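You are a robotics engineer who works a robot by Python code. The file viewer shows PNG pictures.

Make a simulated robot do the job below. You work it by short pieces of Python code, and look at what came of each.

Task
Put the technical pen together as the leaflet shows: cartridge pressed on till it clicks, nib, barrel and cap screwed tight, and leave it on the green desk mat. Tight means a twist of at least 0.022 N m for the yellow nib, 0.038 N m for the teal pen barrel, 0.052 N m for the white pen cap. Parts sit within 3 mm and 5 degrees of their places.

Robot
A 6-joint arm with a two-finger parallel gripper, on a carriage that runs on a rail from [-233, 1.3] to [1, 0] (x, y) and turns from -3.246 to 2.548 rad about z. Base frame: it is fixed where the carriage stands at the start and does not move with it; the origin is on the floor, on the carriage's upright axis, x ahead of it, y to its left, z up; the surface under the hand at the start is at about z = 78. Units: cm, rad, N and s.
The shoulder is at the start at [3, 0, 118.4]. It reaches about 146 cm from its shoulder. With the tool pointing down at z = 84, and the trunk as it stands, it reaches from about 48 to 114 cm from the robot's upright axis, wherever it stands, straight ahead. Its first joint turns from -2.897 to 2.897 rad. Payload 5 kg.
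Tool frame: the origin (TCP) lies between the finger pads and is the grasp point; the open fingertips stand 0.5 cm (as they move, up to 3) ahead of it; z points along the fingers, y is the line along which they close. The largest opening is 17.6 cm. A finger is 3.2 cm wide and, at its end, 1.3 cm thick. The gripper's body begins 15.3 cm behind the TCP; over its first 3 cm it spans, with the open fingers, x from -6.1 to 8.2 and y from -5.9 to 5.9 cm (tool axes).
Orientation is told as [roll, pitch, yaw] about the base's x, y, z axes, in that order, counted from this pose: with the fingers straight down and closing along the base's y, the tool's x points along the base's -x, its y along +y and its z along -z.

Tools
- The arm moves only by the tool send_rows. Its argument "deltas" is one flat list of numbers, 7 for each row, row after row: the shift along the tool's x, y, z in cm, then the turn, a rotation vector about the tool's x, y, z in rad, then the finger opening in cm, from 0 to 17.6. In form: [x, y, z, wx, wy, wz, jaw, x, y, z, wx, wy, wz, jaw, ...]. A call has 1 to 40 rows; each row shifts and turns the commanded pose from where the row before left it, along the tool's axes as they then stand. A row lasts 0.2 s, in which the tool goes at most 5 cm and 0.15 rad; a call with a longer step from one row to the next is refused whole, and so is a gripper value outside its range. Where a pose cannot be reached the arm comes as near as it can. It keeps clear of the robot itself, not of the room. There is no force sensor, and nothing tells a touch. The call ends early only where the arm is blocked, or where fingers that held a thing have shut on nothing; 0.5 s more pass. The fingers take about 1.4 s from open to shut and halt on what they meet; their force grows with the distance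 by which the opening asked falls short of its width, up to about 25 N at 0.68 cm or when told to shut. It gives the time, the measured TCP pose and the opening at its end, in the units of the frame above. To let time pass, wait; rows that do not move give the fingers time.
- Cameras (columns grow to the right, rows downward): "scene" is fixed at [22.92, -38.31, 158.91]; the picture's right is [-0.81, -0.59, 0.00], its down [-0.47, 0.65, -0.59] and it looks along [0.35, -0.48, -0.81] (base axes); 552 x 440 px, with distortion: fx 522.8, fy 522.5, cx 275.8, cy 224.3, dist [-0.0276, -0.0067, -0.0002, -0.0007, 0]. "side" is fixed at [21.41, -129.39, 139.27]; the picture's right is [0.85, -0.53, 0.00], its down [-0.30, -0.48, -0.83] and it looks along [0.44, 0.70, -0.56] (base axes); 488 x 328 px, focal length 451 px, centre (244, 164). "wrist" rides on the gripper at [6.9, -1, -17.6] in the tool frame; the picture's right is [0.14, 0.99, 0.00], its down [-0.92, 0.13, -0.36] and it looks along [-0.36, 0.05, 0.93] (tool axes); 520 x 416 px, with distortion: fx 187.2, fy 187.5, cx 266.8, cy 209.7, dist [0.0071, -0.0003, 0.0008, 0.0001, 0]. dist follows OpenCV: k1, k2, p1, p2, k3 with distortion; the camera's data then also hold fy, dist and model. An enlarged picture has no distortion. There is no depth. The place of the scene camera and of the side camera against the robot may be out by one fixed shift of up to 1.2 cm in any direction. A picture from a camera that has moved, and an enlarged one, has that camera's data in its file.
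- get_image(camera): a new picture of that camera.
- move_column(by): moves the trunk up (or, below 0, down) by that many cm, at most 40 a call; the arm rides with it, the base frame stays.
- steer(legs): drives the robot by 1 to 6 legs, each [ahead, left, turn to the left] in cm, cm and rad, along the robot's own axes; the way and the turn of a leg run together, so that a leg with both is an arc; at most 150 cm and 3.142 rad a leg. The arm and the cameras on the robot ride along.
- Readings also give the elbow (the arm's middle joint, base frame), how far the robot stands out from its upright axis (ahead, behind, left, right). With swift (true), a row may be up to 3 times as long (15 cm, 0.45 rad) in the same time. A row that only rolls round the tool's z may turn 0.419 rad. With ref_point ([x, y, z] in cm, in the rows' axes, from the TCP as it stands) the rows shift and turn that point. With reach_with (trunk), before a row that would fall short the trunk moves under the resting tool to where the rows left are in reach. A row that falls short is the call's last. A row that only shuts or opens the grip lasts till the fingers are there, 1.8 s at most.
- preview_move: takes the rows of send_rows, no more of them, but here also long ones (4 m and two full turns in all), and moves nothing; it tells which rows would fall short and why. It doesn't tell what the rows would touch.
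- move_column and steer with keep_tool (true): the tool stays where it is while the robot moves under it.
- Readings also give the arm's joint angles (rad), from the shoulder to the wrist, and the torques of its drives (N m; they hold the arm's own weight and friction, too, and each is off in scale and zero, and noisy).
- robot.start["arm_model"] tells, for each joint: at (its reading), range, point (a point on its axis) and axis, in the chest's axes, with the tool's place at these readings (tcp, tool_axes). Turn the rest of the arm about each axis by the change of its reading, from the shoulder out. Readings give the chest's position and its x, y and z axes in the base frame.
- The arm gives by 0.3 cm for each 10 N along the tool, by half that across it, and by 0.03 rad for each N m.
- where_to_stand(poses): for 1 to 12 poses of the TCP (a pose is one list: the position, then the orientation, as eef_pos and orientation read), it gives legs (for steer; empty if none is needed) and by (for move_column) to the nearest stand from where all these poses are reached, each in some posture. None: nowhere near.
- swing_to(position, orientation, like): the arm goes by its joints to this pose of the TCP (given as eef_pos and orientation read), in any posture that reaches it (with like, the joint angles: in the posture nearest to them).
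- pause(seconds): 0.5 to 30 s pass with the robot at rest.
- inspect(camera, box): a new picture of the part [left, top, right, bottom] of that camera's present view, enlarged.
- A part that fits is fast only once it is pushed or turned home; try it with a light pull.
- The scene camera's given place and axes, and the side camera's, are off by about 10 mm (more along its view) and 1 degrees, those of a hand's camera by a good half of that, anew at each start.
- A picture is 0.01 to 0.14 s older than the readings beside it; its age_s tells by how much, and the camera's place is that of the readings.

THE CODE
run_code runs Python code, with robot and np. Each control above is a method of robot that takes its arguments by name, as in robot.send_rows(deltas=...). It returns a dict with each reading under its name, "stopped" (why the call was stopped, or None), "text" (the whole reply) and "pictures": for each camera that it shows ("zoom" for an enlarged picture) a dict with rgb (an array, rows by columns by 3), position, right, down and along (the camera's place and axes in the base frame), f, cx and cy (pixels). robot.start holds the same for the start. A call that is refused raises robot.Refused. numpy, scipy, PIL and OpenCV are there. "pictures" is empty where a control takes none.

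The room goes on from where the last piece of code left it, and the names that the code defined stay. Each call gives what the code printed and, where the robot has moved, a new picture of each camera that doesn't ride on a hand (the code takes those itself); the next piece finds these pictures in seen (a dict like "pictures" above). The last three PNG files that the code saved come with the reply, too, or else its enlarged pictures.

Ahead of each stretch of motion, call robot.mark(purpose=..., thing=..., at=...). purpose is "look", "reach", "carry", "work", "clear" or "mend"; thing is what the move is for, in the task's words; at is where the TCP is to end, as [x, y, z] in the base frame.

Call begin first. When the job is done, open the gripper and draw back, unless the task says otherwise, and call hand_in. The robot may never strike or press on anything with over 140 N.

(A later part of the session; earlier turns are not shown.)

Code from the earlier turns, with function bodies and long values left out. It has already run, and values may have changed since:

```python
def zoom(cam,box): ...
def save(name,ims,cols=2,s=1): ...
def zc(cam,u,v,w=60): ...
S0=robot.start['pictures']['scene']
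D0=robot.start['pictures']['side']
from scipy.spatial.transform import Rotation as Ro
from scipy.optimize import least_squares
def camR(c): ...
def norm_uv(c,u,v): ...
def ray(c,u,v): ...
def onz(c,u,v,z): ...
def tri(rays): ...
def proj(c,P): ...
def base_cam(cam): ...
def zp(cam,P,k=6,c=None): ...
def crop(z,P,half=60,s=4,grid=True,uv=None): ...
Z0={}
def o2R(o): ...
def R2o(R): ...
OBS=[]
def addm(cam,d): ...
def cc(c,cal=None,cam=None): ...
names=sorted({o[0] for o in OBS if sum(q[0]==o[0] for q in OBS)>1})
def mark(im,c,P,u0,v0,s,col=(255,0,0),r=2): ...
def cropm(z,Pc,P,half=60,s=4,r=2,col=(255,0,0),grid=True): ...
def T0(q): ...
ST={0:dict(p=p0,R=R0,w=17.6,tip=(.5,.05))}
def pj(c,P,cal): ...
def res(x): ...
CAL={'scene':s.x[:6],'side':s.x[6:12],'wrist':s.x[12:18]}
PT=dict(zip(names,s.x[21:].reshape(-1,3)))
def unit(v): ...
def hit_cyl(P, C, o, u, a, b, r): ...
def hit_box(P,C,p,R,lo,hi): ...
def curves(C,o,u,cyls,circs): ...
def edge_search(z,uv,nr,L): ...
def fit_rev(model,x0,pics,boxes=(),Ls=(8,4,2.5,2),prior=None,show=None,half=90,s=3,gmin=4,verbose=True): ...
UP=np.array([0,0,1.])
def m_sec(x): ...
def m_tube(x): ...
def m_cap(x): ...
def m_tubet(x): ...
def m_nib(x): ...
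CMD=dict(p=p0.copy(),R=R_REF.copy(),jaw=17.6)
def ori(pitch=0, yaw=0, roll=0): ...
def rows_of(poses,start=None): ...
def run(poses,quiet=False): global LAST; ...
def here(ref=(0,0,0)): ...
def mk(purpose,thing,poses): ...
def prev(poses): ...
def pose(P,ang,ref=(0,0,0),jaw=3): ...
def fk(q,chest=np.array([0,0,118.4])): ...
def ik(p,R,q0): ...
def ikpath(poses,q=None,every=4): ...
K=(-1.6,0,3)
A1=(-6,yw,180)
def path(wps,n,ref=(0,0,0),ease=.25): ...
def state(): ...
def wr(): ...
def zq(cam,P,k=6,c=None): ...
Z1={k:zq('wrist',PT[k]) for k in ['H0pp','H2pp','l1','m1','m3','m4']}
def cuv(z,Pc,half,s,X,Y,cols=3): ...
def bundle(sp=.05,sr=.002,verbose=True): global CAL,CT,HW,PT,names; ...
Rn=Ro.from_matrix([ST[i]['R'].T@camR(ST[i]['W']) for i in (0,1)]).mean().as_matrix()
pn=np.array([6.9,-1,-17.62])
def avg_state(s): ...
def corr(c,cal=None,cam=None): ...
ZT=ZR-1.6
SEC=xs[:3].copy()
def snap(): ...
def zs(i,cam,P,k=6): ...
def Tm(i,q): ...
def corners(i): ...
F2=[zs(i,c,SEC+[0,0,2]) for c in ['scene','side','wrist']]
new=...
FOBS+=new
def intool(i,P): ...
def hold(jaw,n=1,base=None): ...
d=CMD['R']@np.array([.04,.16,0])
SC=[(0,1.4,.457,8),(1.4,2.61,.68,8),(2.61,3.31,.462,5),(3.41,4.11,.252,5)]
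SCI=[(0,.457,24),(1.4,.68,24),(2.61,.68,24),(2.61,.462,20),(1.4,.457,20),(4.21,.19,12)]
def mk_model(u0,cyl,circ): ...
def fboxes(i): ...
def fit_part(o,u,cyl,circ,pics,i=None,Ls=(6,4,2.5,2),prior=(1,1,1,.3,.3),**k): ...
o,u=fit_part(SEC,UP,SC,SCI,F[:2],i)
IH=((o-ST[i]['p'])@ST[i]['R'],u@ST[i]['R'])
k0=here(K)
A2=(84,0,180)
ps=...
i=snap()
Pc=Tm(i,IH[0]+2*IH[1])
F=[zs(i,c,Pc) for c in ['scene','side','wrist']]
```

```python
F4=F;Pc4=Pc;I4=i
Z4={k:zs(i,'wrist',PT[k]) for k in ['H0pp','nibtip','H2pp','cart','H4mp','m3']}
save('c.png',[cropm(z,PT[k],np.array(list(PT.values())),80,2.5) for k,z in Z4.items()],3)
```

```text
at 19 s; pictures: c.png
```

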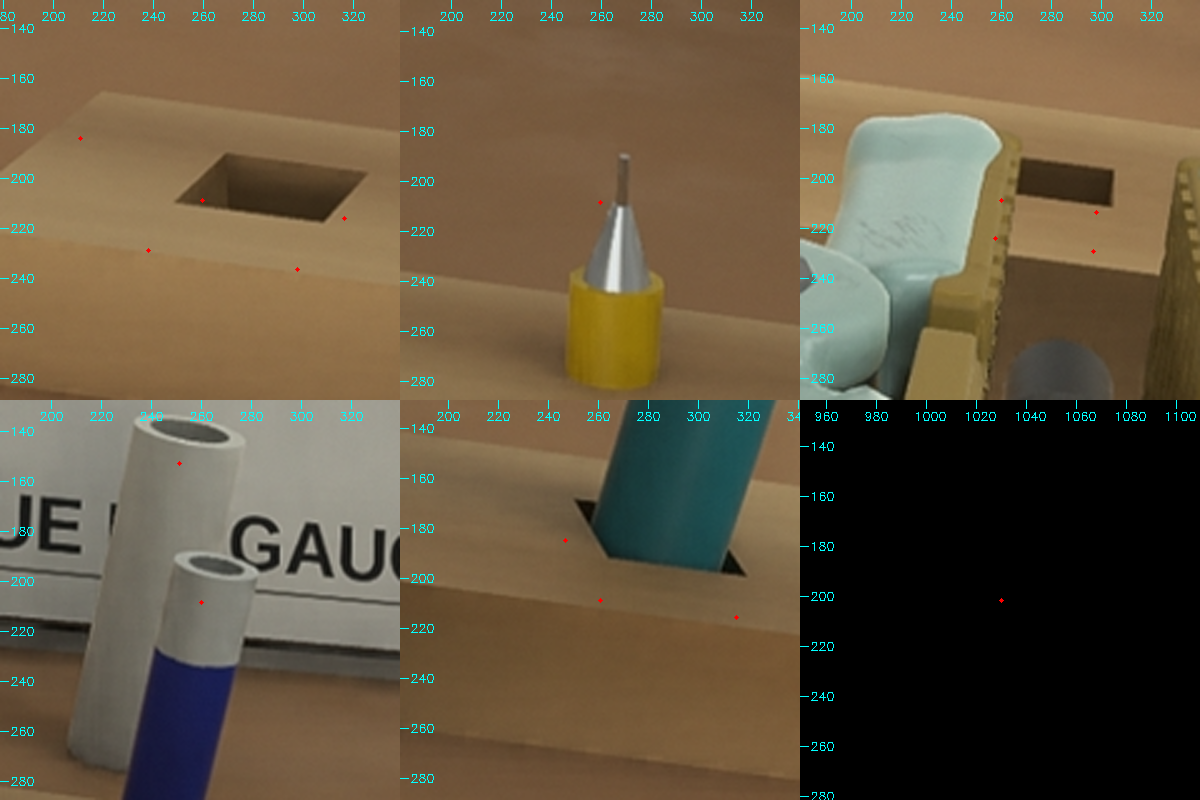

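```python
for n,k,X,Y,sg in [('Rpp','H0pp',104,91,1.5),('H0pp','H0pp',226,153,.8),('H0pm','H0pp',369,173,.8),('H0mm','H0pp',325,222,.8),('H0mp','H0pp',174,203,.8),('nibtip','nibtip',624,156,.8),('H2pm','H2pp',1114,170,.7),('H2mm','H2pp',1113,207,.7),('cart','cart',216,566,.7),('cap','cart',190,432,.7),('H4pp','H4mp',574,498,.8),('H4mp','H4mp',609,557,.8),('H4mm','H4mp',747,576,.8)]:
    OBS.append((n,Z4[k],*cuv(Z4[k],PT[k],80,2.5,X,Y),sg))
FOBS+=[(I4,sx,sy,z,*cuv(z,Pc4,100,2.6,X,Y),1.3) for z,sx,sy,X,Y in [(F4[0],1,1,215,88),(F4[0],1,-1,126,186),(F4[1],1,-1,792,82)]]
FOBS+=[(I4,1,sy,Z4['H2pp'],*cuv(Z4['H2pp'],PT['H2pp'],80,2.5,X,Y),1.3) for sy,X,Y in [(-1,1021,137),(1,1180,158)]]
def bundle(sp=.25,sr=.005,verbose=True):
    global CAL,PT,CT,HW,names
    names=sorted({o[0] for o in OBS if sum(q[0]==o[0] for q in OBS)>1})
    ids=sorted({f[0] for f in FOBS}|{o[1]['st'] for o in OBS if o[1]['cam']=='wrist'});N=19+9*len(ids)
    def unpack(x):
        cal={'scene':x[:6],'side':x[6:12]};ct=(pn+x[12:15],Rn@Ro.from_rotvec(x[15:18]).as_matrix());S={}
        for i,y in zip(ids,x[19:N].reshape(-1,9)): S[i]=(ST[i]['p']+y[:3],Ro.from_rotvec(y[3:6]).as_matrix()@ST[i]['R'],ST[i]['w']/2+y[6],ST[i]['tip'][0]+y[7],y)
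        return cal,ct,x[18],S,dict(zip(names,x[N:].reshape(-1,3)))
    def res(x):
        cal,ct,hw,S,P=unpack(x);r=[];fx={k:corr(c,cal) for k,c in (('scene',S0),('side',D0))}
        def pj(c,X):
            if c['cam']=='wrist': s=S[c['st']];p,R=s[0]+s[1]@ct[0],s[1]@ct[1]
            else: p,R=fx[c['cam']]
            q=(X-p)@R;return np.array([c['cx']+c['f']*q[0]/q[2],c['cy']+c['f']*q[1]/q[2]])
        for i,sx,sy,c,u,v,s in FOBS: r+=list((pj(c,S[i][0]+S[i][1]@[sx*hw,sy*S[i][2]+S[i][4][8],S[i][3]])-[u,v])/s)
        for n,c,u,v,s in OBS:
            if n in P: r+=list((pj(c,P[n])-[u,v])/s)
        for i in ids: y=S[i][4];r+=[*y[:3]/sp,*y[3:6]/sr,y[6]/.06,y[7]/ST[i]['tip'][1],y[8]/.04]
        r+=[(hw-1.59)/.05,*x[:3],*x[3:6]/.015,*x[6:9],*x[9:12]/.015,*x[12:15]/.6,*x[15:18]/.01]
        r+=[(np.linalg.norm(PT['m1']-PT['m4'])-24)/.05,(np.linalg.norm(PT['Rpp']-PT['Rpm'])-25)/.05]
        for ch in ('HR','m'):
            zs_=np.array([P[n][2] for n in names if n[0] in ch]);r+=list((zs_-zs_.mean())/.01)
        return np.array(r)
    x0=np.r_[np.zeros(18),1.6,np.zeros(9*len(ids)),np.concatenate([PT[n] for n in names])]
    s=least_squares(res,x0);cal,CT,HW,S,PT=unpack(s.x);CAL.update(cal)
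    print('cost',s.cost,len(s.fun),'max',abs(s.fun).max(),'cam in tool',CT[0],s.x[15:18],'hw',HW)
    for i in ids:
        ST[i].update(tp=S[i][0],tR=S[i][1]);print(i,'true-read',S[i][4][:3],S[i][4][3:6]*1000,'open',round(2*S[i][2],3),'tip',round(S[i][3],3),'mid',S[i][4][8].round(3))
    if verbose:
        for n in names:print(n,PT[n],end='; ')
ST[1]['tip']=(3.0,.05)
bundle(verbose=False)
ZR=np.mean([PT[n][2] for n in PT if n[0]=='H']);ZT=ZR-1.6;print('ZT',ZT)
print(corners(I4));print('collar',Tm(I4,IH[0]+2*IH[1]),ST[I4]['tR']@IH[1])
sh=[];o,u=fit_part(Tm(I4,IH[0])[0],ST[I4]['tR']@IH[1],SC,SCI,F4,I4,show=sh,half=85,s=3);print(o,u,o+2*u);save('a.png',sh,3)
```

```text
cost 48.98456387886445 334 max 1.892690204797743 cam in tool [  7.626  -0.874 -18.466] [0.012 0.005 0.003] hw 1.5903862291226898
0 true-read [ 0.189 -0.057 -0.159] [0.149 2.743 1.522] open 17.559 tip 0.53 mid -0.005
1 true-read [ 0.031 -0.013  0.114] [-0.646 -2.242  1.65 ] open 3.334 tip 3.034 mid -0.001
2 true-read [ 0.019 -0.067  0.152] [-1.073 -4.925  0.566] open 2.478 tip 3.02 mid 0.002
4 true-read [-0.203  0.025 -0.187] [-3.79   2.127 -1.101] open 1.291 tip 2.95 mid 0.003
ZT 77.81198975589722
[[ 53.697 -55.139  82.325]
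 [ 53.697 -53.789  82.326]
 [ 53.365 -55.137  79.143]
 [ 53.365 -53.787  79.143]]
collar [[ 52.508 -54.46   79.69 ]] [-1.     0.002  0.004]
[ 54.431 -54.424  79.757] [-1.    -0.003  0.018] [ 52.431 -54.43   79.792]
at 19 s; pictures: a.png
```

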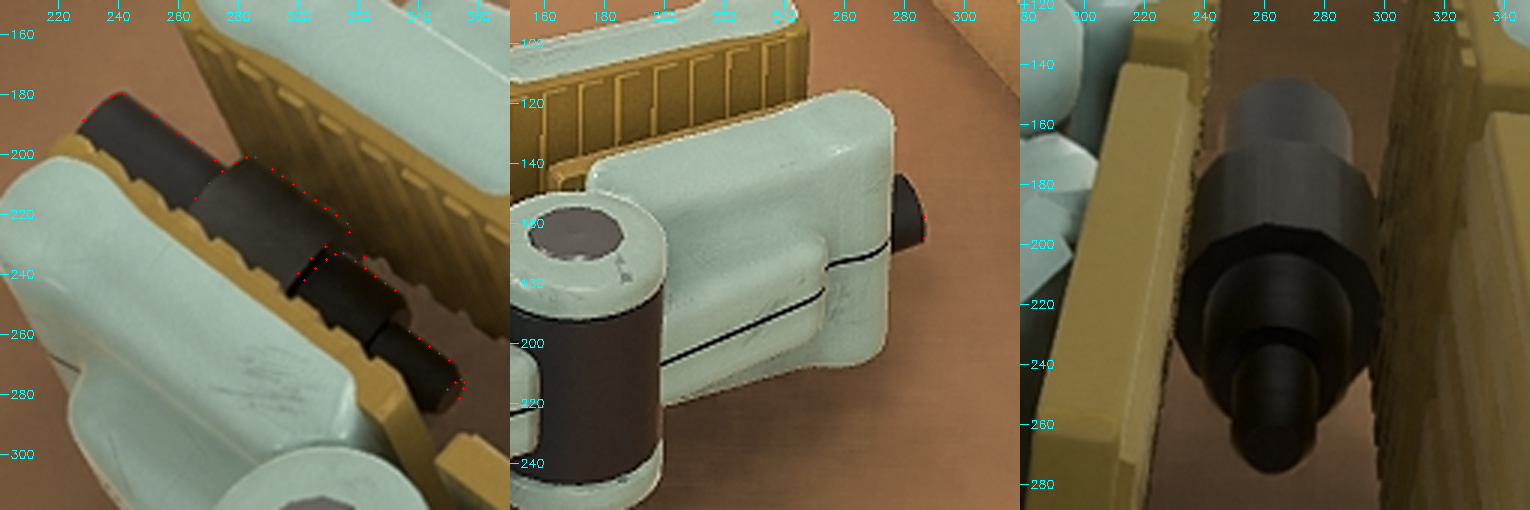

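```python
k0=here(K)
ps=path([(0,k0,A2,0),(1,k0+[0,0,-1.22],A2,0)],6,K)
ps+=hold(0,1,ps[-1])+hold(1.6,1,ps[-1])+hold(2.6,1,ps[-1])
mk('carry','grip section',ps);run(ps)
i=snap();Pc=np.array([52.4,-54.4,ZT+.68]);F=[zs(i,c,Pc) for c in ['scene','side','wrist']]
save('a.png',[cropm(z,Pc,None,100,2.2) for z in F],3)
```

```text
t 21.2 pos [50.68, -54.47, 80.0] err [-0.004 -0.07   0.007] rot err [ 0.002 -0.001 -0.002] grip 2.66 
  q [1.309, 1.323, 0.0, 2.077, 1.85, 1.538, -0.248] tq [-0.55, -77.55, -1.65, 4.32, -0.65, 4.0, -0.66] stopped None
at 21 s; pictures: scene, side, a.png
```

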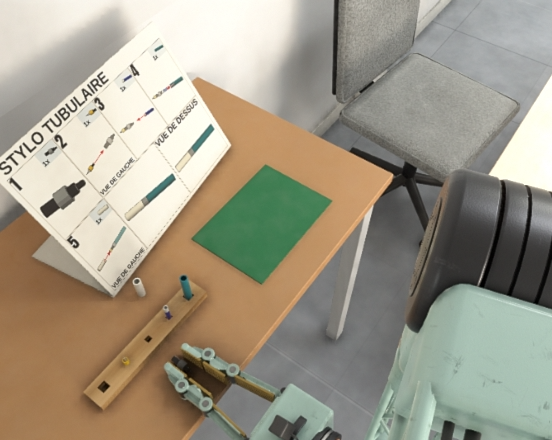

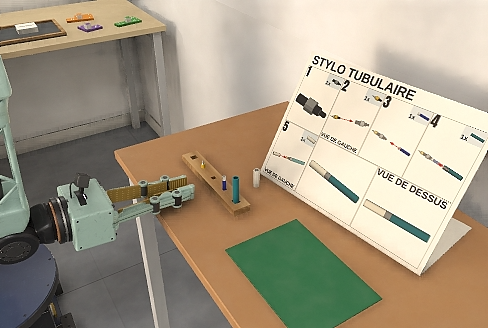

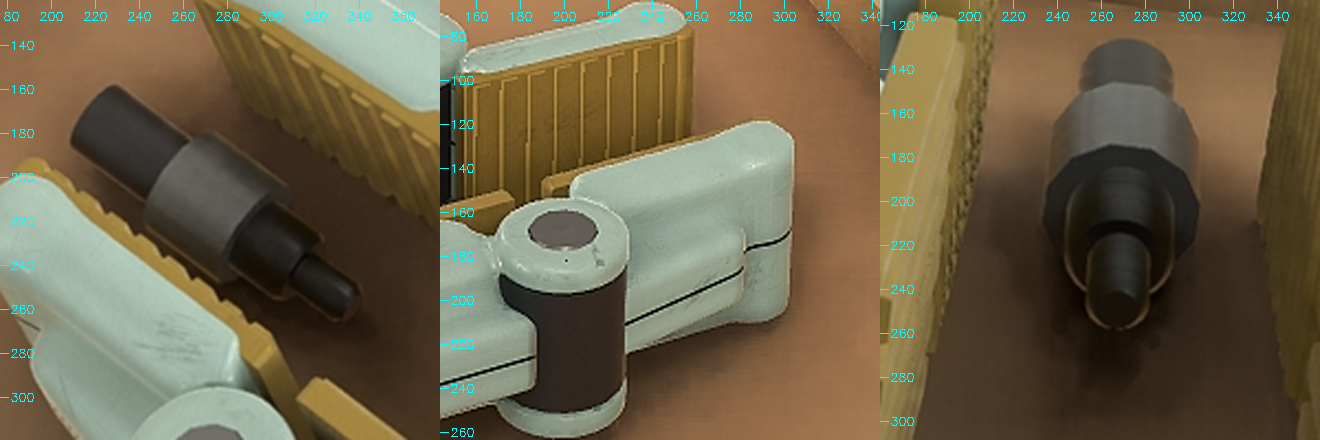

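```python
o,u=fit_part([54.43,-54.43,ZT+.68],[-1,0,0],SC,SCI,F[:1],i,prior=(1,1,.001,.3,.3));print(o,u);SL=(o,u)
cr=o+2.61*u;k0=here(K);A3=(0,0,180)
ps=path([(0,k0,A2,3.6),(.2,k0+[-.3,0,.6],(70,0,180),3.6),(.8,[cr[0]+.2,cr[1],ZT+.9],(14,0,180),3.6),(1,[cr[0]+.05,cr[1],ZT+.5],A3,3.6)],24,K)
ps=ps[:-2]+[(p,R,2.6) for p,R,j in ps[-2:]]
mk('reach','grip section',ps);run(ps)
i=snap();Pc=Tm(i,[0,0,3]);F=[zs(i,c,Pc) for c in ['scene','side','wrist']]
save('a.png',[cropm(z,Pc,corners(i),100,2.6) for z in F],3)
```

```text
[ 54.553 -54.506  78.492] [-1.    -0.001  0.01 ]
t 26.5 pos [53.8, -54.5, 81.16] err [ 0.207  0.009 -0.152] rot err [ 0.004 -0.004 -0.003] grip 2.66 
  q [0.824, 0.876, 0.0, 1.883, 0.012, 0.382, 2.309] tq [-1.35, -77.66, -1.58, -14.81, 0.45, -0.47, -0.82] stopped None
at 26 s; pictures: scene, side, a.png
```

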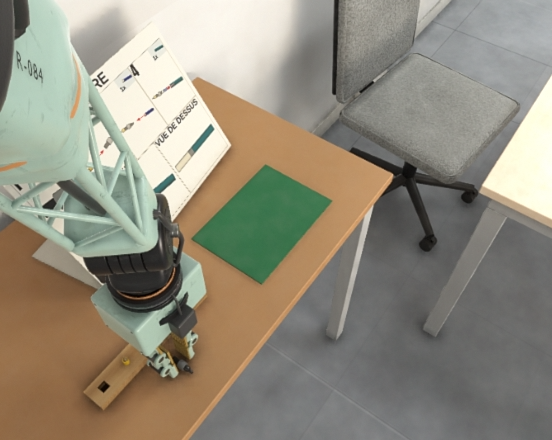

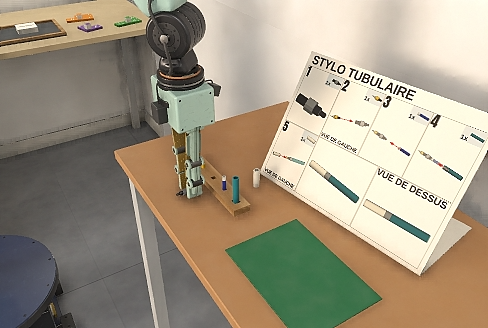

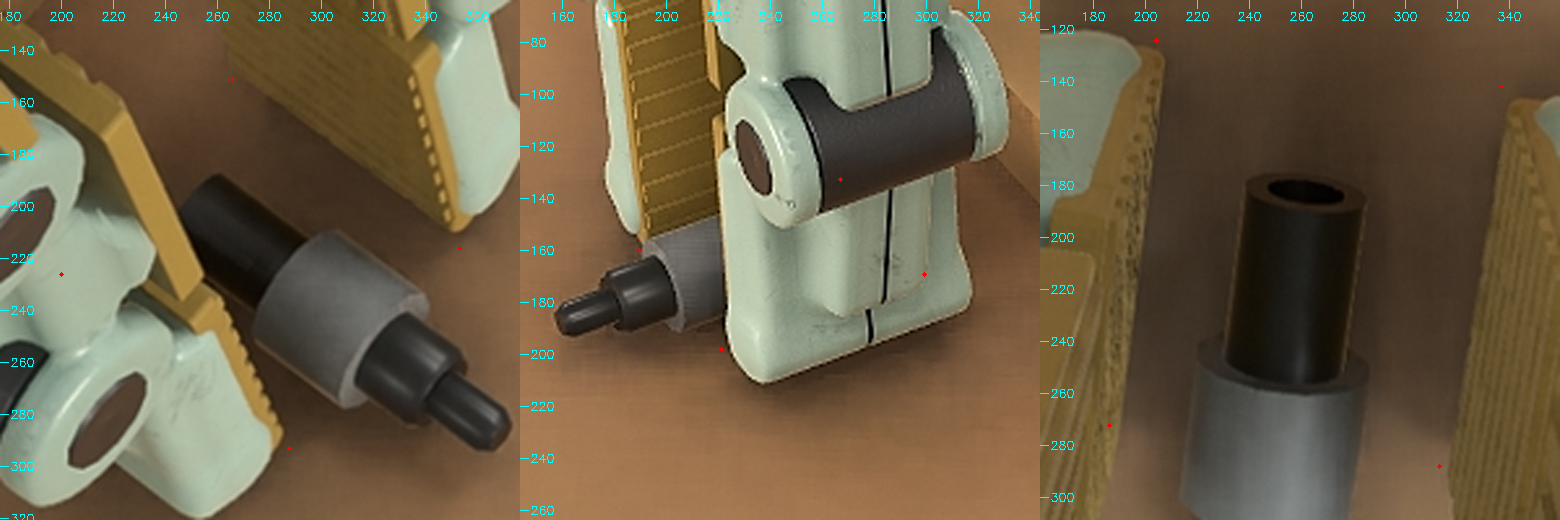

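```python
def solve_tool(i,fo=(),wo=(),sp=.25,sr=.004):
    s=ST[i]
    def res(y):
        p=s['p']+y[:3];R=Ro.from_rotvec(y[3:6]).as_matrix()@s['R'];r=[]
        def pj(c,X):
            a,B=(p+R@CT[0],R@CT[1]) if c['cam']=='wrist' else corr(c)
            q=(X-a)@B;return np.array([c['cx']+c['f']*q[0]/q[2],c['cy']+c['f']*q[1]/q[2]])
        for sx,sy,c,u,v in fo: r+=list((pj(c,p+R@[sx*1.59,sy*(s['w']/2+y[6])+y[7],3.02])-[u,v])/1.3)
        for X,c,u,v in wo: r+=list((pj(c,X)-[u,v])/.8)
        return np.r_[r,y[:3]/sp,y[3:6]/sr,y[6]/.05,y[7]/.04]
    o=least_squares(res,np.zeros(8));y=o.x;s['tp']=s['p']+y[:3];s['tR']=Ro.from_rotvec(y[3:6]).as_matrix()@s['R']
    print('cost',round(o.cost,1),'true-read',y[:3],y[3:6]*1000,y[6:],'true-cmd',s['tp']-s['cp'])
solve_tool(i,[(sx,sy,z,*cuv(z,Pc,100,2.6,X,Y)) for z,sx,sy,X,Y in [(F[0],-1,1,453,235),(F[0],1,1,234,67),(F[0],-1,-1,286,434),(F[1],-1,-1,645,242),(F[2],1,-1,1166,53),(F[2],1,1,1510,99)]])
sh=[];o,u=fit_part(*SL,SC,SCI,F[:2],i,show=sh);print(o,u,'collar rear',o+2.61*u,'in tool',intool(i,[o+1.4*u,o+2.61*u]));print(corners(i),ZT)
```

```text
cost 1.2 true-read [ 0.059 -0.055  0.139] [ 0.024  0.223 -1.014] [-0.006  0.007] true-cmd [ 0.212 -0.121  0.073]
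[ 54.548 -54.496  78.531] [-1.    -0.009 -0.001] collar rear [ 51.938 -54.519  78.528] in tool [[-0.665 -0.108  2.854]
 [-1.875 -0.092  2.852]]
[[ 55.408 -55.955  78.354]
 [ 55.42  -53.295  78.364]
 [ 52.208 -55.941  78.345]
 [ 52.22  -53.281  78.356]] 77.81198975589722
at 26 s; pictures: none, as the robot has not moved
```

```python
def lin(d,n=3,jaw=None,base=None):
    p,R,j=base or (CMD['p'],CMD['R'],CMD['jaw']);j=j if jaw is None else jaw
    t=np.arange(1,n+1)/n;t=t if n<4 else t*t*(3-2*t)
    return [(p+np.array(d,float)*s,R.copy(),j) for s in t]
ps=lin([-.15,.08,-.40],4);ps+=hold(1.8,1,ps[-1])+hold(0,1,ps[-1])
mk('reach','grip section',ps);run(ps)
i=snap();Pc=Tm(i,[-1,0,3]);F=[zs(i,c,Pc) for c in ['scene','side','wrist']]
sh=[];o,u=fit_part(o,u,SC,SCI,F[:2],i,show=sh,half=85,s=2.5);print(o,u,'in tool',(o-ST[i]['p'])@ST[i]['R'],u@ST[i]['R'])
save('a.png',sh+[cropm(F[2],Pc,None,106,2)],3)
```

```text
t 28.2 pos [53.7, -54.39, 80.86] err [ 0.257  0.039 -0.052] rot err [-0.001  0.    -0.003] grip 1.33 
  q [0.82, 0.88, 0.0, 1.89, -0.002, 0.37, 2.323] tq [0.22, -77.24, -2.06, -14.79, 0.55, -0.62, -0.68] stopped None
[ 54.607 -54.476  78.52 ] [-1.    -0.002  0.007] in tool [ 0.94  -0.013  2.37 ] [-1.     0.005 -0.008]
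at 28 s; pictures: scene, side, a.png
```

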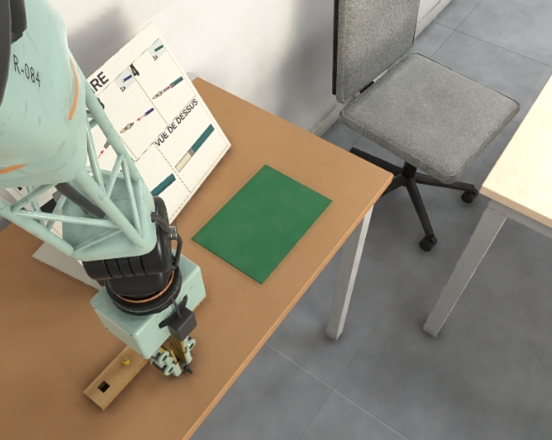

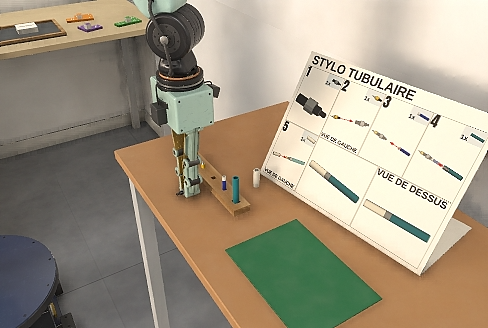

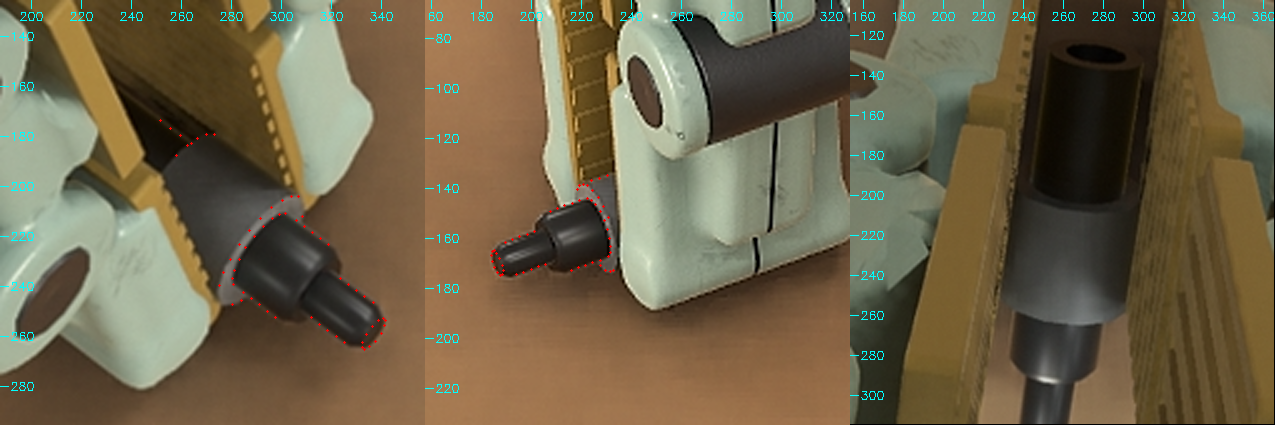

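```python
H2=np.mean([PT['H2'+k] for k in ('pp','pm','mp','mm')],0);print(H2)
IH=(np.array([.88,0,2.5]),np.array([-1.,0,0]));NT=IH[0]+4.21*IH[1];A4=(90,0,180);k0=here(NT)
tg=H2+[.2,0,.17+.7]
ps=path([(0,k0,A3,0),(.15,k0+[.2,0,2.2],(6,0,180),0),(.55,[56,tg[1],82.8],(55,0,180),0),(.85,tg+[-.2,0,1.2],(87,0,180),0),(1,tg,A4,0)],30,NT)
mk('carry','grip section',ps);run(ps)
i=snap();Pc=H2+[0,0,1.5];F=[zs(i,c,Pc) for c in ['scene','side','wrist']]
save('a.png',[cropm(z,Pc,np.r_[corners(i),[PT['H2'+k] for k in ('pp','pm','mp','mm')]],130,2) for z in F],3)
```

```text
[ 59.758 -54.419  79.412]
t 34.8 pos [57.6, -54.51, 83.44] err [ 0.142 -0.091 -0.172] rot err [0.001 0.004 0.004] grip 1.33 
  q [1.199, 1.314, 0.0, 2.039, 1.936, 1.644, -0.197] tq [0.25, -77.23, -1.25, 1.18, -0.78, 4.31, -0.83] stopped None
at 35 s; pictures: scene, side, a.png
```

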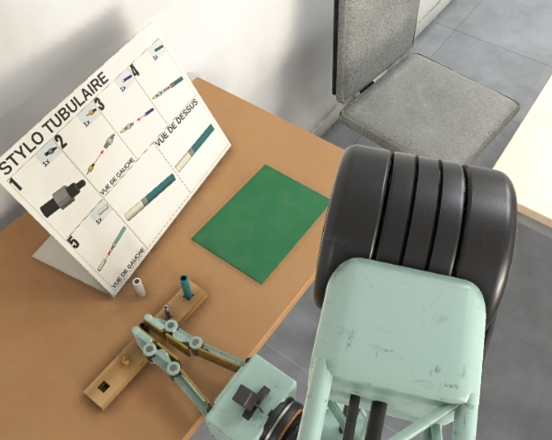

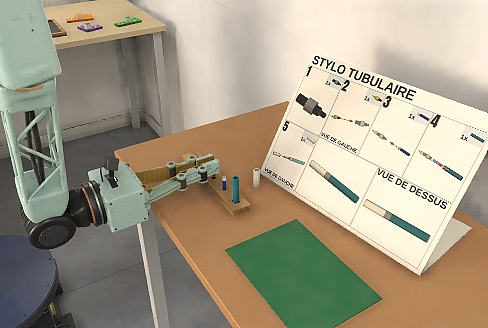

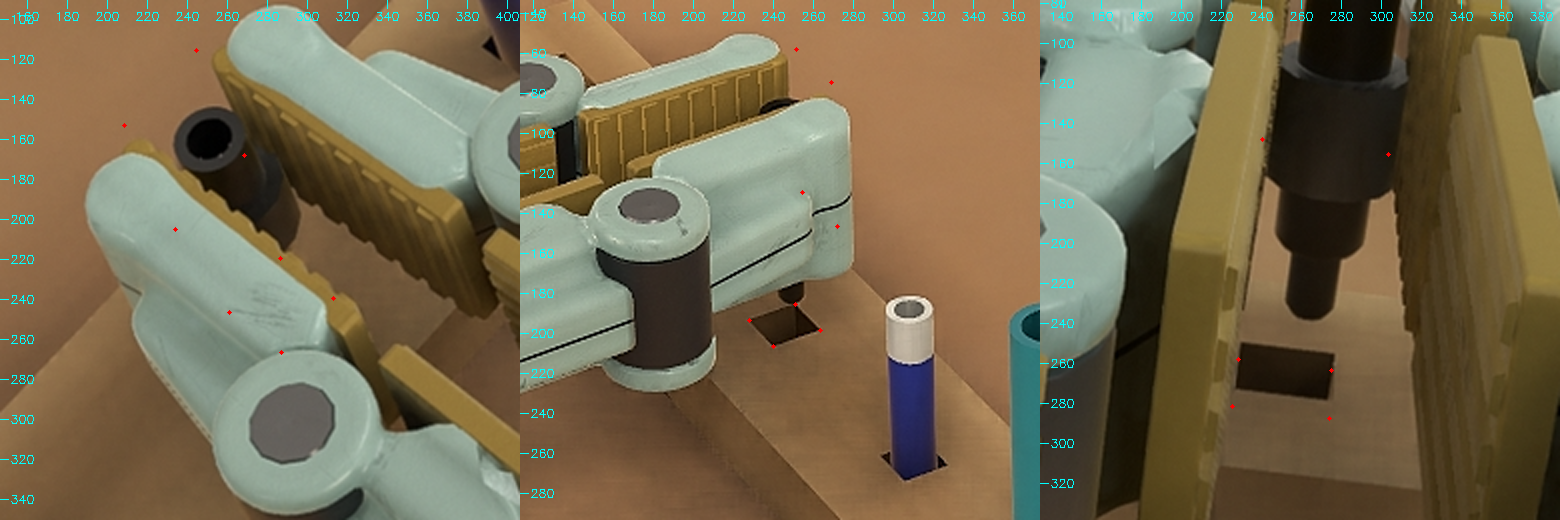

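```python
def rack_segs(x):
    c=np.array([x[0],x[1],ZR]);R=Ro.from_euler('z',x[2]).as_matrix();S=[]
    def sq(cy,hx,hy,n):
        q=[c+R@[a*hx,cy+b*hy,0] for a,b in ((1,1),(1,-1),(-1,-1),(-1,1))]
        for k in range(4): S.append((q[k],q[(k+1)%4],n[k%2]))
    sq(2*x[3],x[4],x[4],(9,9));sq(0,x[5],x[5],(9,9));sq(-x[3],x[6],x[6],(9,9));sq(-2*x[3],x[7],x[7],(9,9));sq(0,x[8],x[9],(60,10))
    return S
def seg_pts(S):
    P=[];T=[]
    for a,b,n in S:
        for t in (np.arange(n)+.5)/n*.9+.05: P.append(a+(b-a)*t);T.append(unit(b-a))
    return np.array(P),np.array(T)
def find_edges(z,c,P,T,vis,L,gmin=4):
    uv=proj(c,P);t=proj(c,P+.01*T)-uv;t/=np.linalg.norm(t,axis=1)[:,None];nr=np.c_[-t[:,1],t[:,0]]
    h,w=z['rgb'].shape[:2];vis=vis&(uv[:,0]>3)&(uv[:,0]<w-4)&(uv[:,1]>3)&(uv[:,1]<h-4)&((P-c['position'])@c['along']>0)
    idx=np.where(vis)[0]
    if len(idx)==0: return idx,uv[idx],nr[idx]
    d,g=edge_search(z,uv[idx],nr[idx],L);k=g>gmin
    return idx[k],(uv[idx]+nr[idx]*d[:,None])[k],nr[idx][k]
xb=fit_rev(m_tubet,[*PT['bar'],5.5,.69,.48,0,0],[Z0[c,'C'] for c in ['scene','side','wrist']],Ls=(3,2,2))
xk=fit_rev(m_tubet,[*PT['cart'],3,.42,.27,0,0],[Z0[c,'C'] for c in ['scene','side','wrist']]+[Z4['cart']],Ls=(3,2,2))
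xn=fit_rev(m_nib,[*PT['nibtip'][:2],ZR,1,.46,.34],[Z0[c,'A'] for c in ['scene','side','wrist']]+[Z4['nibtip']],Ls=(3,2,2))
xc=fit_rev(m_cap,[*PT['cap'],4.3,.69,.49],[Z0[c,'D'] for c in ['scene','side','wrist']],Ls=(3,2,2))
WORLD={'bar':m_tubet(xb),'cart':m_tubet(xk),'nib':m_nib(xn),'cap':m_tube(xc)}
def occl(P,C,parts):
    vis=np.ones(len(P),bool)
    for o,u,cy,ci in parts:
        for a,b,r,n in cy: vis&=~hit_cyl(P,C,o,u,a+.004,b-.004,r-.004)
    return vis
def fat(parts): return [(o,u,[(a-.7,b+.1,r+.06,n) for a,b,r,n in cy],ci) for o,u,cy,ci in parts]
RK=np.array([H2[0],H2[1],-.009,5,.73,.5,.45,.72,2,12.5]);pics=[Z0[c,k] for c in ['scene','side','wrist'] for k in 'ABC']
for L in (3,2,2):
    P,T=seg_pts(rack_segs(RK));cs=[cc(z) for z in pics]
    dat=[find_edges(z,c,P,T,occl(P,c['position'],fat(WORLD.values())),L,2.5) for z,c in zip(pics,cs)]
    def f(x):
        P,_=seg_pts(rack_segs(x));return np.concatenate([((proj(c,P[ix])-e)*n).sum(1) for c,(ix,e,n) in zip(cs,dat)])
    s=least_squares(f,RK,loss='cauchy',f_scale=.6);RK=s.x
print(RK,np.median(abs(s.fun)))
def hole(k): return np.array([RK[0],RK[1],ZR])+Ro.from_euler('z',RK[2]).apply([0,(2-k)*RK[3],0])
def locate(i,d0=(0,0,0),Ls=(12,7,4,2.5,2),extra=(),show=None,at=None):
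    s=ST[i]
    if 'lp' not in s: s['lp']=[zs(i,'wrist',p,4) for p in (at or [hole(0.5),hole(2)+[0,0,1],hole(3.7)+[0,0,2]])]
    y=np.r_[d0,0,0,0].astype(float)
    def setp(y): s['tp']=s['p']+y[:3];s['tR']=Ro.from_rotvec(y[3:]).as_matrix()@s['R']
    for L in Ls:
        setp(y);C=cc(s['lp'][0])['position'];P,T=seg_pts(rack_segs(RK));vis=occl(P,C,fat(list(WORLD.values())))
        for m in WORLD.values():
            a,b=curves(C,*m);P=np.r_[P,a];T=np.r_[T,b];vis=np.r_[vis,occl(a,C,WORLD.values())]
        vis&=occl(P,C,fat(extra))
        for bx in fboxes(i): vis&=~hit_box(P,C,*bx)
        dat=[find_edges(z,cc(z),P,T,vis,L,3) for z in s['lp']]
        def f(y):
            setp(y);return np.concatenate([((proj(cc(z),P[ix])-e)*n).sum(1) for z,(ix,e,n) in zip(s['lp'],dat) if len(ix)]+[(y[:3]-d0)/.25,y[3:]/.003])
        o=least_squares(f,y,loss='soft_l1' if L>3 else 'cauchy',f_scale=.7,x_scale=[1,1,1,.04,.04,.04]);y=o.x
    setp(y);print('locate n',len(o.fun),'med',np.median(abs(o.fun)).round(2),'true-read',y[:3],(y[3:]*1000).round(1),'true-cmd',s['tp']-s['cp'])
    if show is not None:
        for z,(ix,e,n) in zip(s['lp'],dat): show.append(mark(z['rgb'].copy(),cc(z),P[ix],0,0,1,r=1) if len(ix) else z['rgb'])
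sh=[];locate(i,(-.2,0,-.15),extra=[(Tm(i,IH[0])[0],ST[i]['R']@IH[1],SC,SCI)],show=sh)
o,u=fit_part(Tm(i,IH[0])[0],ST[i]['tR']@IH[1],SC,SCI+[(0,.28,20)],F,i,show=sh,half=(130,104),s=2)
print(o,u,'tip-hole',o+4.21*u-hole(2),'thread-hole',o+3.4*u-hole(2),intool(i,o));save('a.png',sh,3)
```

```text
n [92, 93, 92] med 0.2 x [ 59.685 -64.368  85.515   5.5     0.686   0.483   0.001  -0.   ]
n [93, 94, 94, 94] med 0.31 x [ 59.727 -59.398  82.808   2.999   0.413   0.272   0.008  -0.001]
n [78, 76, 78, 72] med 0.34 x [ 59.791 -49.436  79.425   1.007   0.458   0.342]
n [107, 110, 108] med 0.22 x [ 67.447 -60.388  82.214   4.29    0.7     0.492]
[ 59.767 -54.419  -0.007   4.979   0.731   0.5     0.449   0.728   1.995  12.454] 0.1782892002967675
locate n 6 med 0.0 true-read [-0.2   0.   -0.15] [0. 0. 0.] true-cmd [-0.134 -0.135 -0.287]
[ 59.907 -54.557  84.288] [ 0.001 -0.014 -1.   ] tip-hole [ 0.144 -0.199  0.666] thread-hole [ 0.143 -0.187  1.476] [[0.972 0.01  2.579]]
at 35 s; pictures: a.png
```

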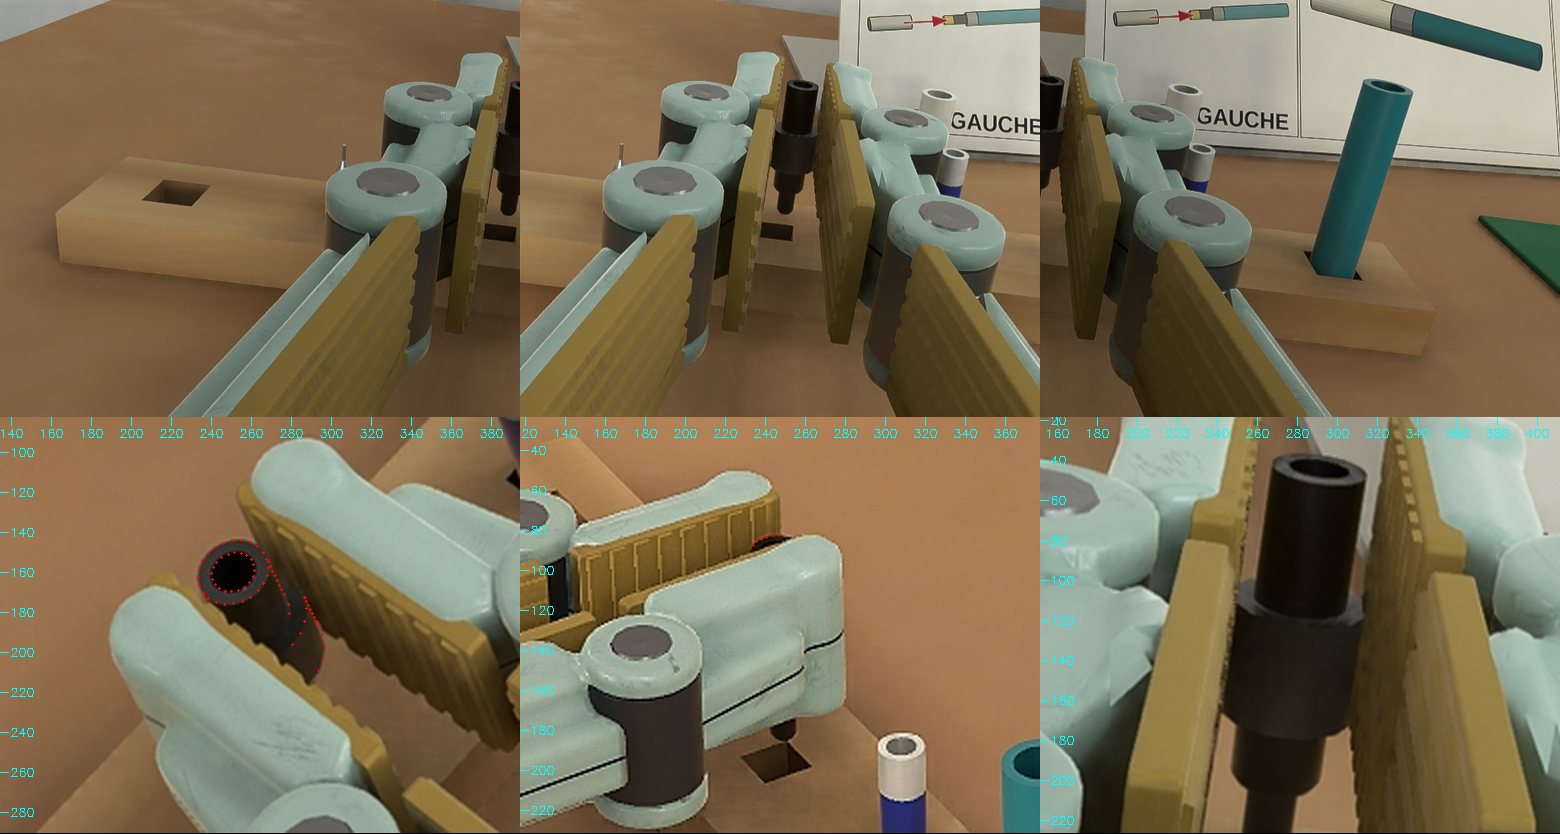

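```python
def fboxes(i):
    s=ST[i];p,R=s.get('tp',s['p']),s.get('tR',s['R']);h=s['w']/2
    return [(p,R,[-1.62,h,-15],[1.62,h+1.4,3.06]),(p,R,[-1.62,-h-1.4,-15],[1.62,-h,3.06]),(p,R,[-2,h+.3,-15],[2,h+3.6,0]),(p,R,[-2,-h-3.6,-15],[2,-h-.3,0]),(p,R,[-3.8,-6,-26],[3.8,6,-15.3]),(p,R,[-7,-2,-21],[0,2,-15.8])]
sh=[];locate(i,(-.2,0,-.15),extra=[(Tm(i,IH[0])[0],ST[i]['R']@IH[1],SC,SCI)],show=sh)
SCI2=SCI+[(0,.28,20)]
o,u=fit_part(o,u,SC,SCI2,F,i,show=sh,half=(130,130),s=1.6)
print(o,u,'tip-hole',o+4.21*u-hole(2),'thread-hole',o+3.4*u-hole(2),intool(i,o),u@ST[i]['tR']);save('a.png',[sh[0],sh[2],sh[5]],3)
```

```text
locate n 291 med 0.2 true-read [-0.085 -0.013 -0.17 ] [-3.9 -2.7 -4.3] true-cmd [-0.019 -0.148 -0.307]
[ 59.915 -54.566  84.257] [ 0.005 -0.002 -1.   ] tip-hole [ 0.171 -0.155  0.635] thread-hole [ 0.167 -0.153  1.445] [[ 0.954 -0.002  2.475]] [-1.    -0.     0.006]
at 35 s; pictures: a.png
```

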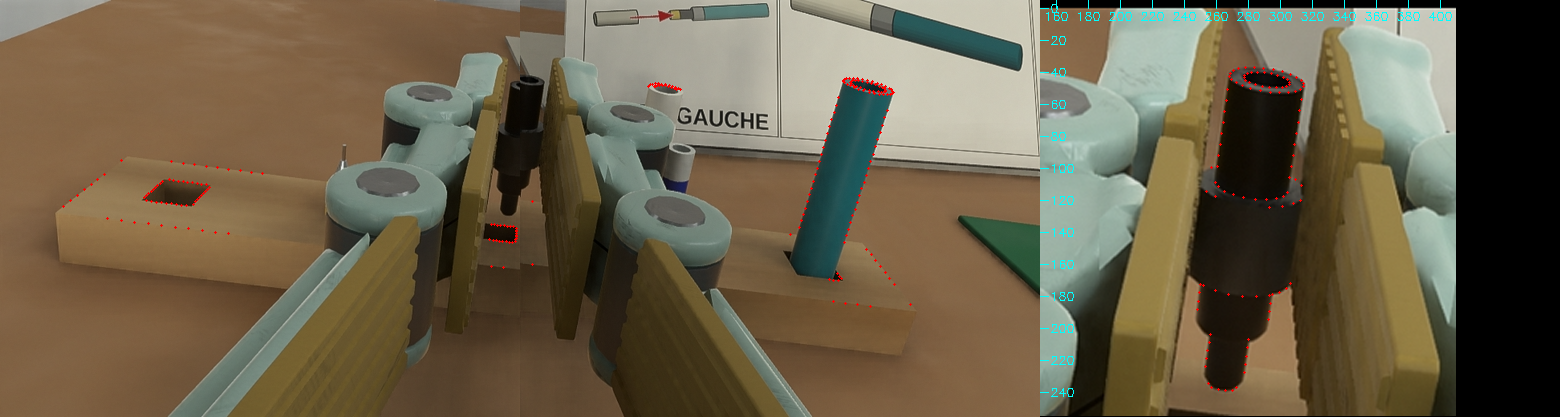

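```python
IH=(intool(i,o)[0],u@ST[i]['tR'])
def curve(d,n=6,jaw=None,base=None,rot=(0,0,0),about=(0,0,0),lead=.5):
    # sideways part (and a small turn) done early, the rest along z
    p,R,j=base or (CMD['p'],CMD['R'],CMD['jaw']);j=j if jaw is None else jaw;out=[];ab=np.array(about,float)
    for t in np.arange(1,n+1)/n:
        a=min(1,t/lead);a=a*(2-a);b=t*t*(3-2*t);Q=Ro.from_rotvec(np.array(rot,float)*a).as_matrix()@R
        out.append((p+R@ab-Q@ab+np.array([d[0]*a,d[1]*a,d[2]*b]),Q,j))
    return out
def held(cyl,circ,Pc,d0=None,cams=('scene','side','wrist'),half=100,s=2,loc=True,name='a.png',at=None):
    global i,F,o,u
    j=max(k for k in ST if 'tp' in ST[k]);d0=ST[j]['tp']-ST[j]['p'] if d0 is None else np.array(d0)
    i=snap();F=[zs(i,c,Pc) for c in cams]
    if loc: locate(i,d0,extra=[(Tm(i,IH[0])[0]+d0,ST[i]['R']@IH[1],cyl,circ)],at=at)
    sh=[];o,u=fit_part(Tm(i,IH[0])[0],ST[i].get('tR',ST[i]['R'])@IH[1],cyl,circ,F,i,show=sh,half=half,s=s)
    print('part',o,u,'in tool',intool(i,o)[0],u@ST[i]['tR'])
    if name: save(name,sh,3)
ps=curve([-.167,.153,-1.27],7);mk('carry','grip section',ps);run(ps)
held(SC,SCI2,hole(2)+[0,0,1.5]);print('thread-hole',o+3.4*u-hole(2))
```

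```text
t 36.4 pos [57.42, -54.29, 82.08] err [ 0.129 -0.024 -0.262] rot err [0.    0.002 0.002] grip 1.33 
  q [1.201, 1.335, 0.0, 2.026, 1.932, 1.648, -0.206] tq [0.64, -77.51, -3.21, 1.79, -0.68, 4.19, -0.7] stopped None
locate n 383 med 0.19 true-read [-0.13  -0.044 -0.13 ] [-3.3 -2.  -4.5] true-cmd [-0.016 -0.123 -0.3  ]
part [ 59.75  -54.384  82.994] [-0.005 -0.002 -1.   ] in tool [ 0.953 -0.007  2.474] [-1.    -0.    -0.005]
thread-hole [-0.034  0.029  0.182]
at 36 s; pictures: scene, side, a.png
```

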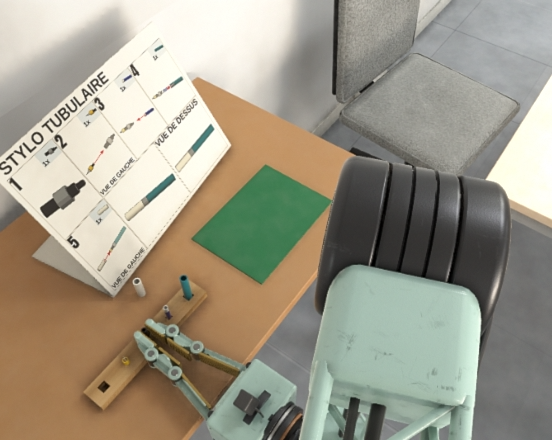

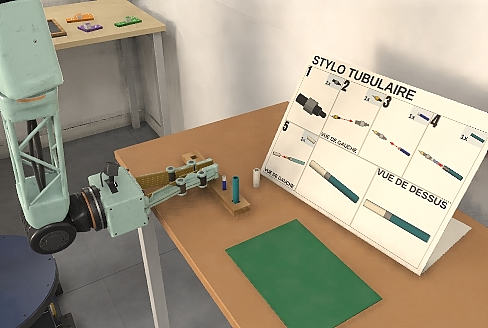

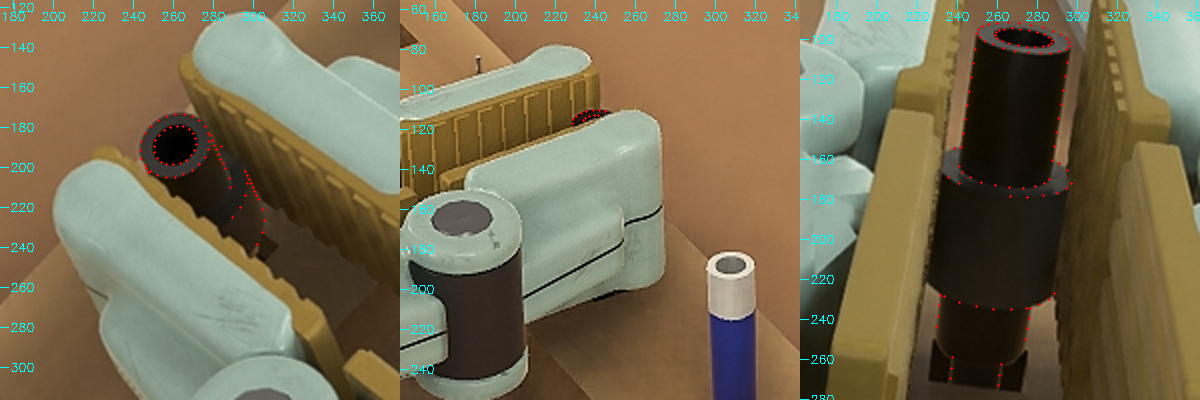

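```python
def bright(im,g=.5): return (255*(im/255.)**g).astype(np.uint8)
def holepts(k,h,ds): return np.array([hole(k)+[a*h,b*h,-d] for d in ds for a in(1,-1) for b in (1,-1)])
ims=[bright(cropm(z,hole(k),holepts(k,h,[0,.8,1.2,1.6]),hf,int(200/hf),1)) for z,k,h,hf in [(Z0['wrist','B'],2,.5,20),(Z0['scene','B'],2,.5,40),(Z1['H2pp'],2,.5,40),(Z0['wrist','A'],0,.73,25),(Z0['scene','A'],0,.73,50),(Z1['H0pp'],0,.73,50)]]
save('a.png',ims,3)
```

```text
at 36 s; pictures: a.png
```

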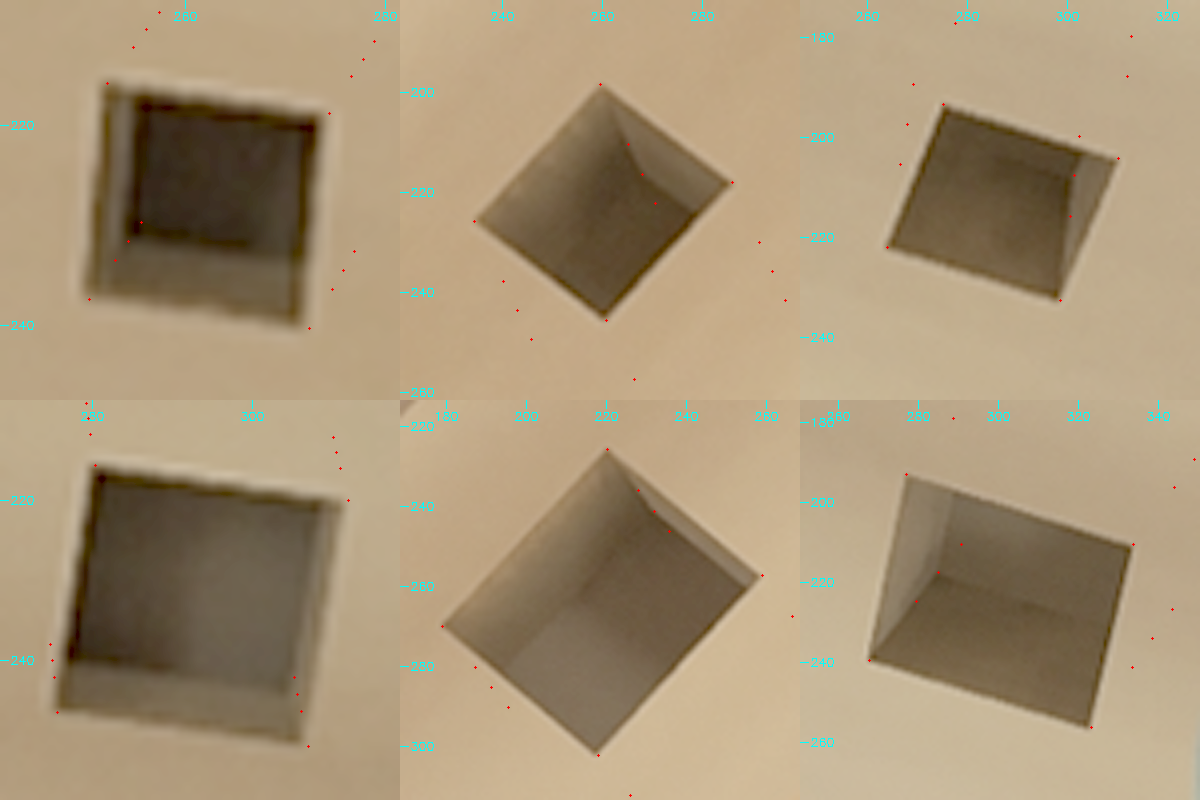

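```python
ps=curve([.03,-.025,-.56],5);ps+=hold(0,1,ps[-1])+hold(1.7,1,ps[-1])+hold(2.6,1,ps[-1])
mk('carry','grip section',ps);run(ps)
held(SC,SCI2,hole(2)+[0,0,1.5]);print('tip-hole',o+4.21*u-hole(2))
```

```text
t 38.6 pos [57.53, -54.38, 81.59] err [ 0.209 -0.089 -0.192] rot err [0.001 0.004 0.002] grip 2.64 
  q [1.199, 1.344, 0.0, 2.019, 1.936, 1.648, -0.206] tq [0.09, -80.37, -2.14, 2.06, -0.49, 4.2, -0.83] stopped None
locate n 492 med 0.23 true-read [-0.134 -0.003 -0.231] [-4.4 -2.1 -6.1] true-cmd [ 0.065 -0.142 -0.356]
part [ 59.813 -54.384  82.4  ] [ 0.003 -0.003 -1.   ] in tool [ 0.974 -0.058  2.425] [-1.     0.001  0.004]
tip-hole [ 0.06   0.021 -1.222]
at 39 s; pictures: scene, side, a.png
```

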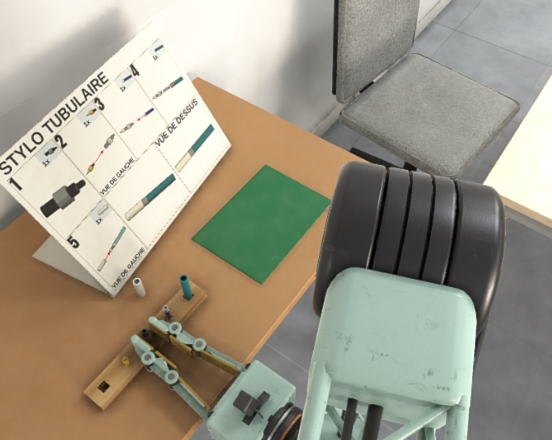

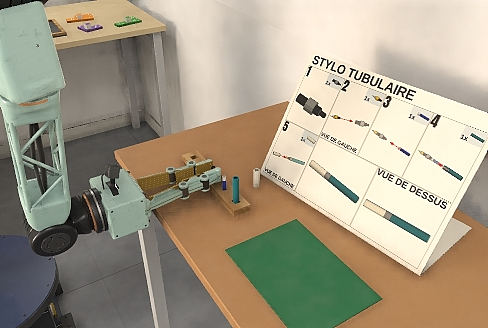

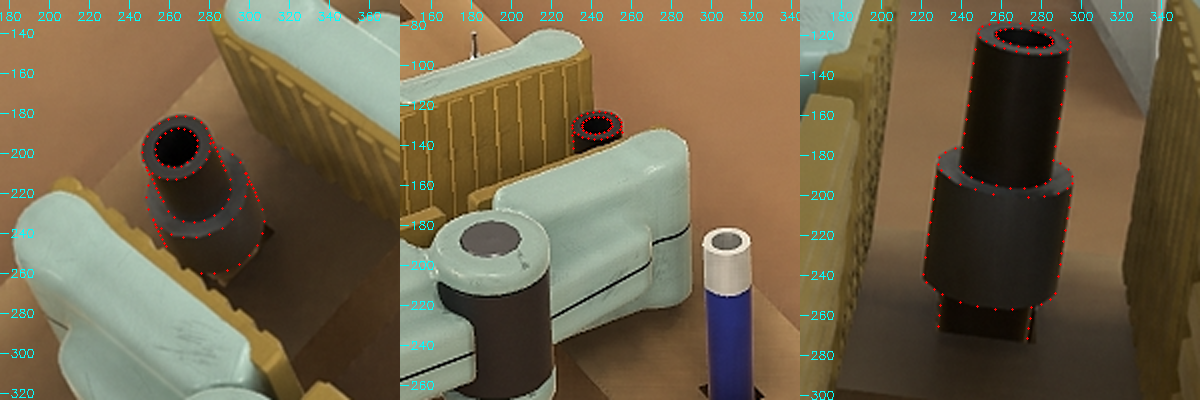

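```python
WORLD['sec']=(o,u,SC,SCI2);TIP=(0,0,3.02)
NB=xn[:3].copy();OFF=np.array([.17,-.1,.05]);k0=here(TIP);A5=(0,0,-118)
tg=np.array([NB[0],NB[1],ZR+.75])-OFF
ps=path([(0,k0,A4,2.6),(.1,k0+[-1.5,0,4.2],(84,0,176),2.6),(.45,[58,-52,88],(38,0,45),2.6),(.86,tg+[0,0,3.6],(1,0,-112),2.6),(1,tg,A5,2.6)],48,TIP,ease=.1)
print(len(ps));ikpath(ps,every=6)
prev(ps[1::2])
```

```text
68
0 [ 57.3   -54.291  81.845] [ 1.202  1.342  0.     2.024  1.931  1.65  -0.21 ]
6 [ 56.269 -54.291  84.93 ] [ 1.218  1.265  0.     2.088  1.927  1.59  -0.226]
12 [ 55.632 -54.179  87.197] [ 1.217  1.148  0.     2.16   1.951  1.43  -0.381]
18 [ 55.518 -53.591  88.646] [ 1.177  0.999  0.     2.218  1.995  1.17  -0.893]
24 [ 55.731 -52.761  89.767] [ 1.098  0.856  0.     2.227  1.999  0.857 -1.543]
30 [ 56.145 -51.994  90.383] [ 1.01   0.767  0.     2.189  1.896  0.581 -2.074]
36 [ 56.883 -51.237  90.359] [ 0.921  0.728  0.     2.123  1.583  0.365 -2.421]
42 [ 57.96  -50.399  89.677] [ 0.83   0.73   0.     2.032  0.8    0.277 -2.39 ]
48 [ 58.98  -49.695  88.486] [ 0.76   0.762  0.     1.941  0.212  0.366 -2.467]
54 [ 59.545 -49.345  87.001] [ 0.724  0.798  0.     1.886  0.035  0.441 -2.683]
60 [ 59.61  -49.336  84.862] [ 0.718  0.831  0.     1.874  0.006  0.434 -2.76 ]
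66 [ 59.621 -49.336  83.168] [ 0.717  0.854  0.     1.871 -0.     0.417 -2.776]
67 [ 59.621 -49.336  83.132] [ 0.717  0.855  0.     1.871 -0.     0.416 -2.776]
every row is in reach
at 39 s; pictures: scene, side
```

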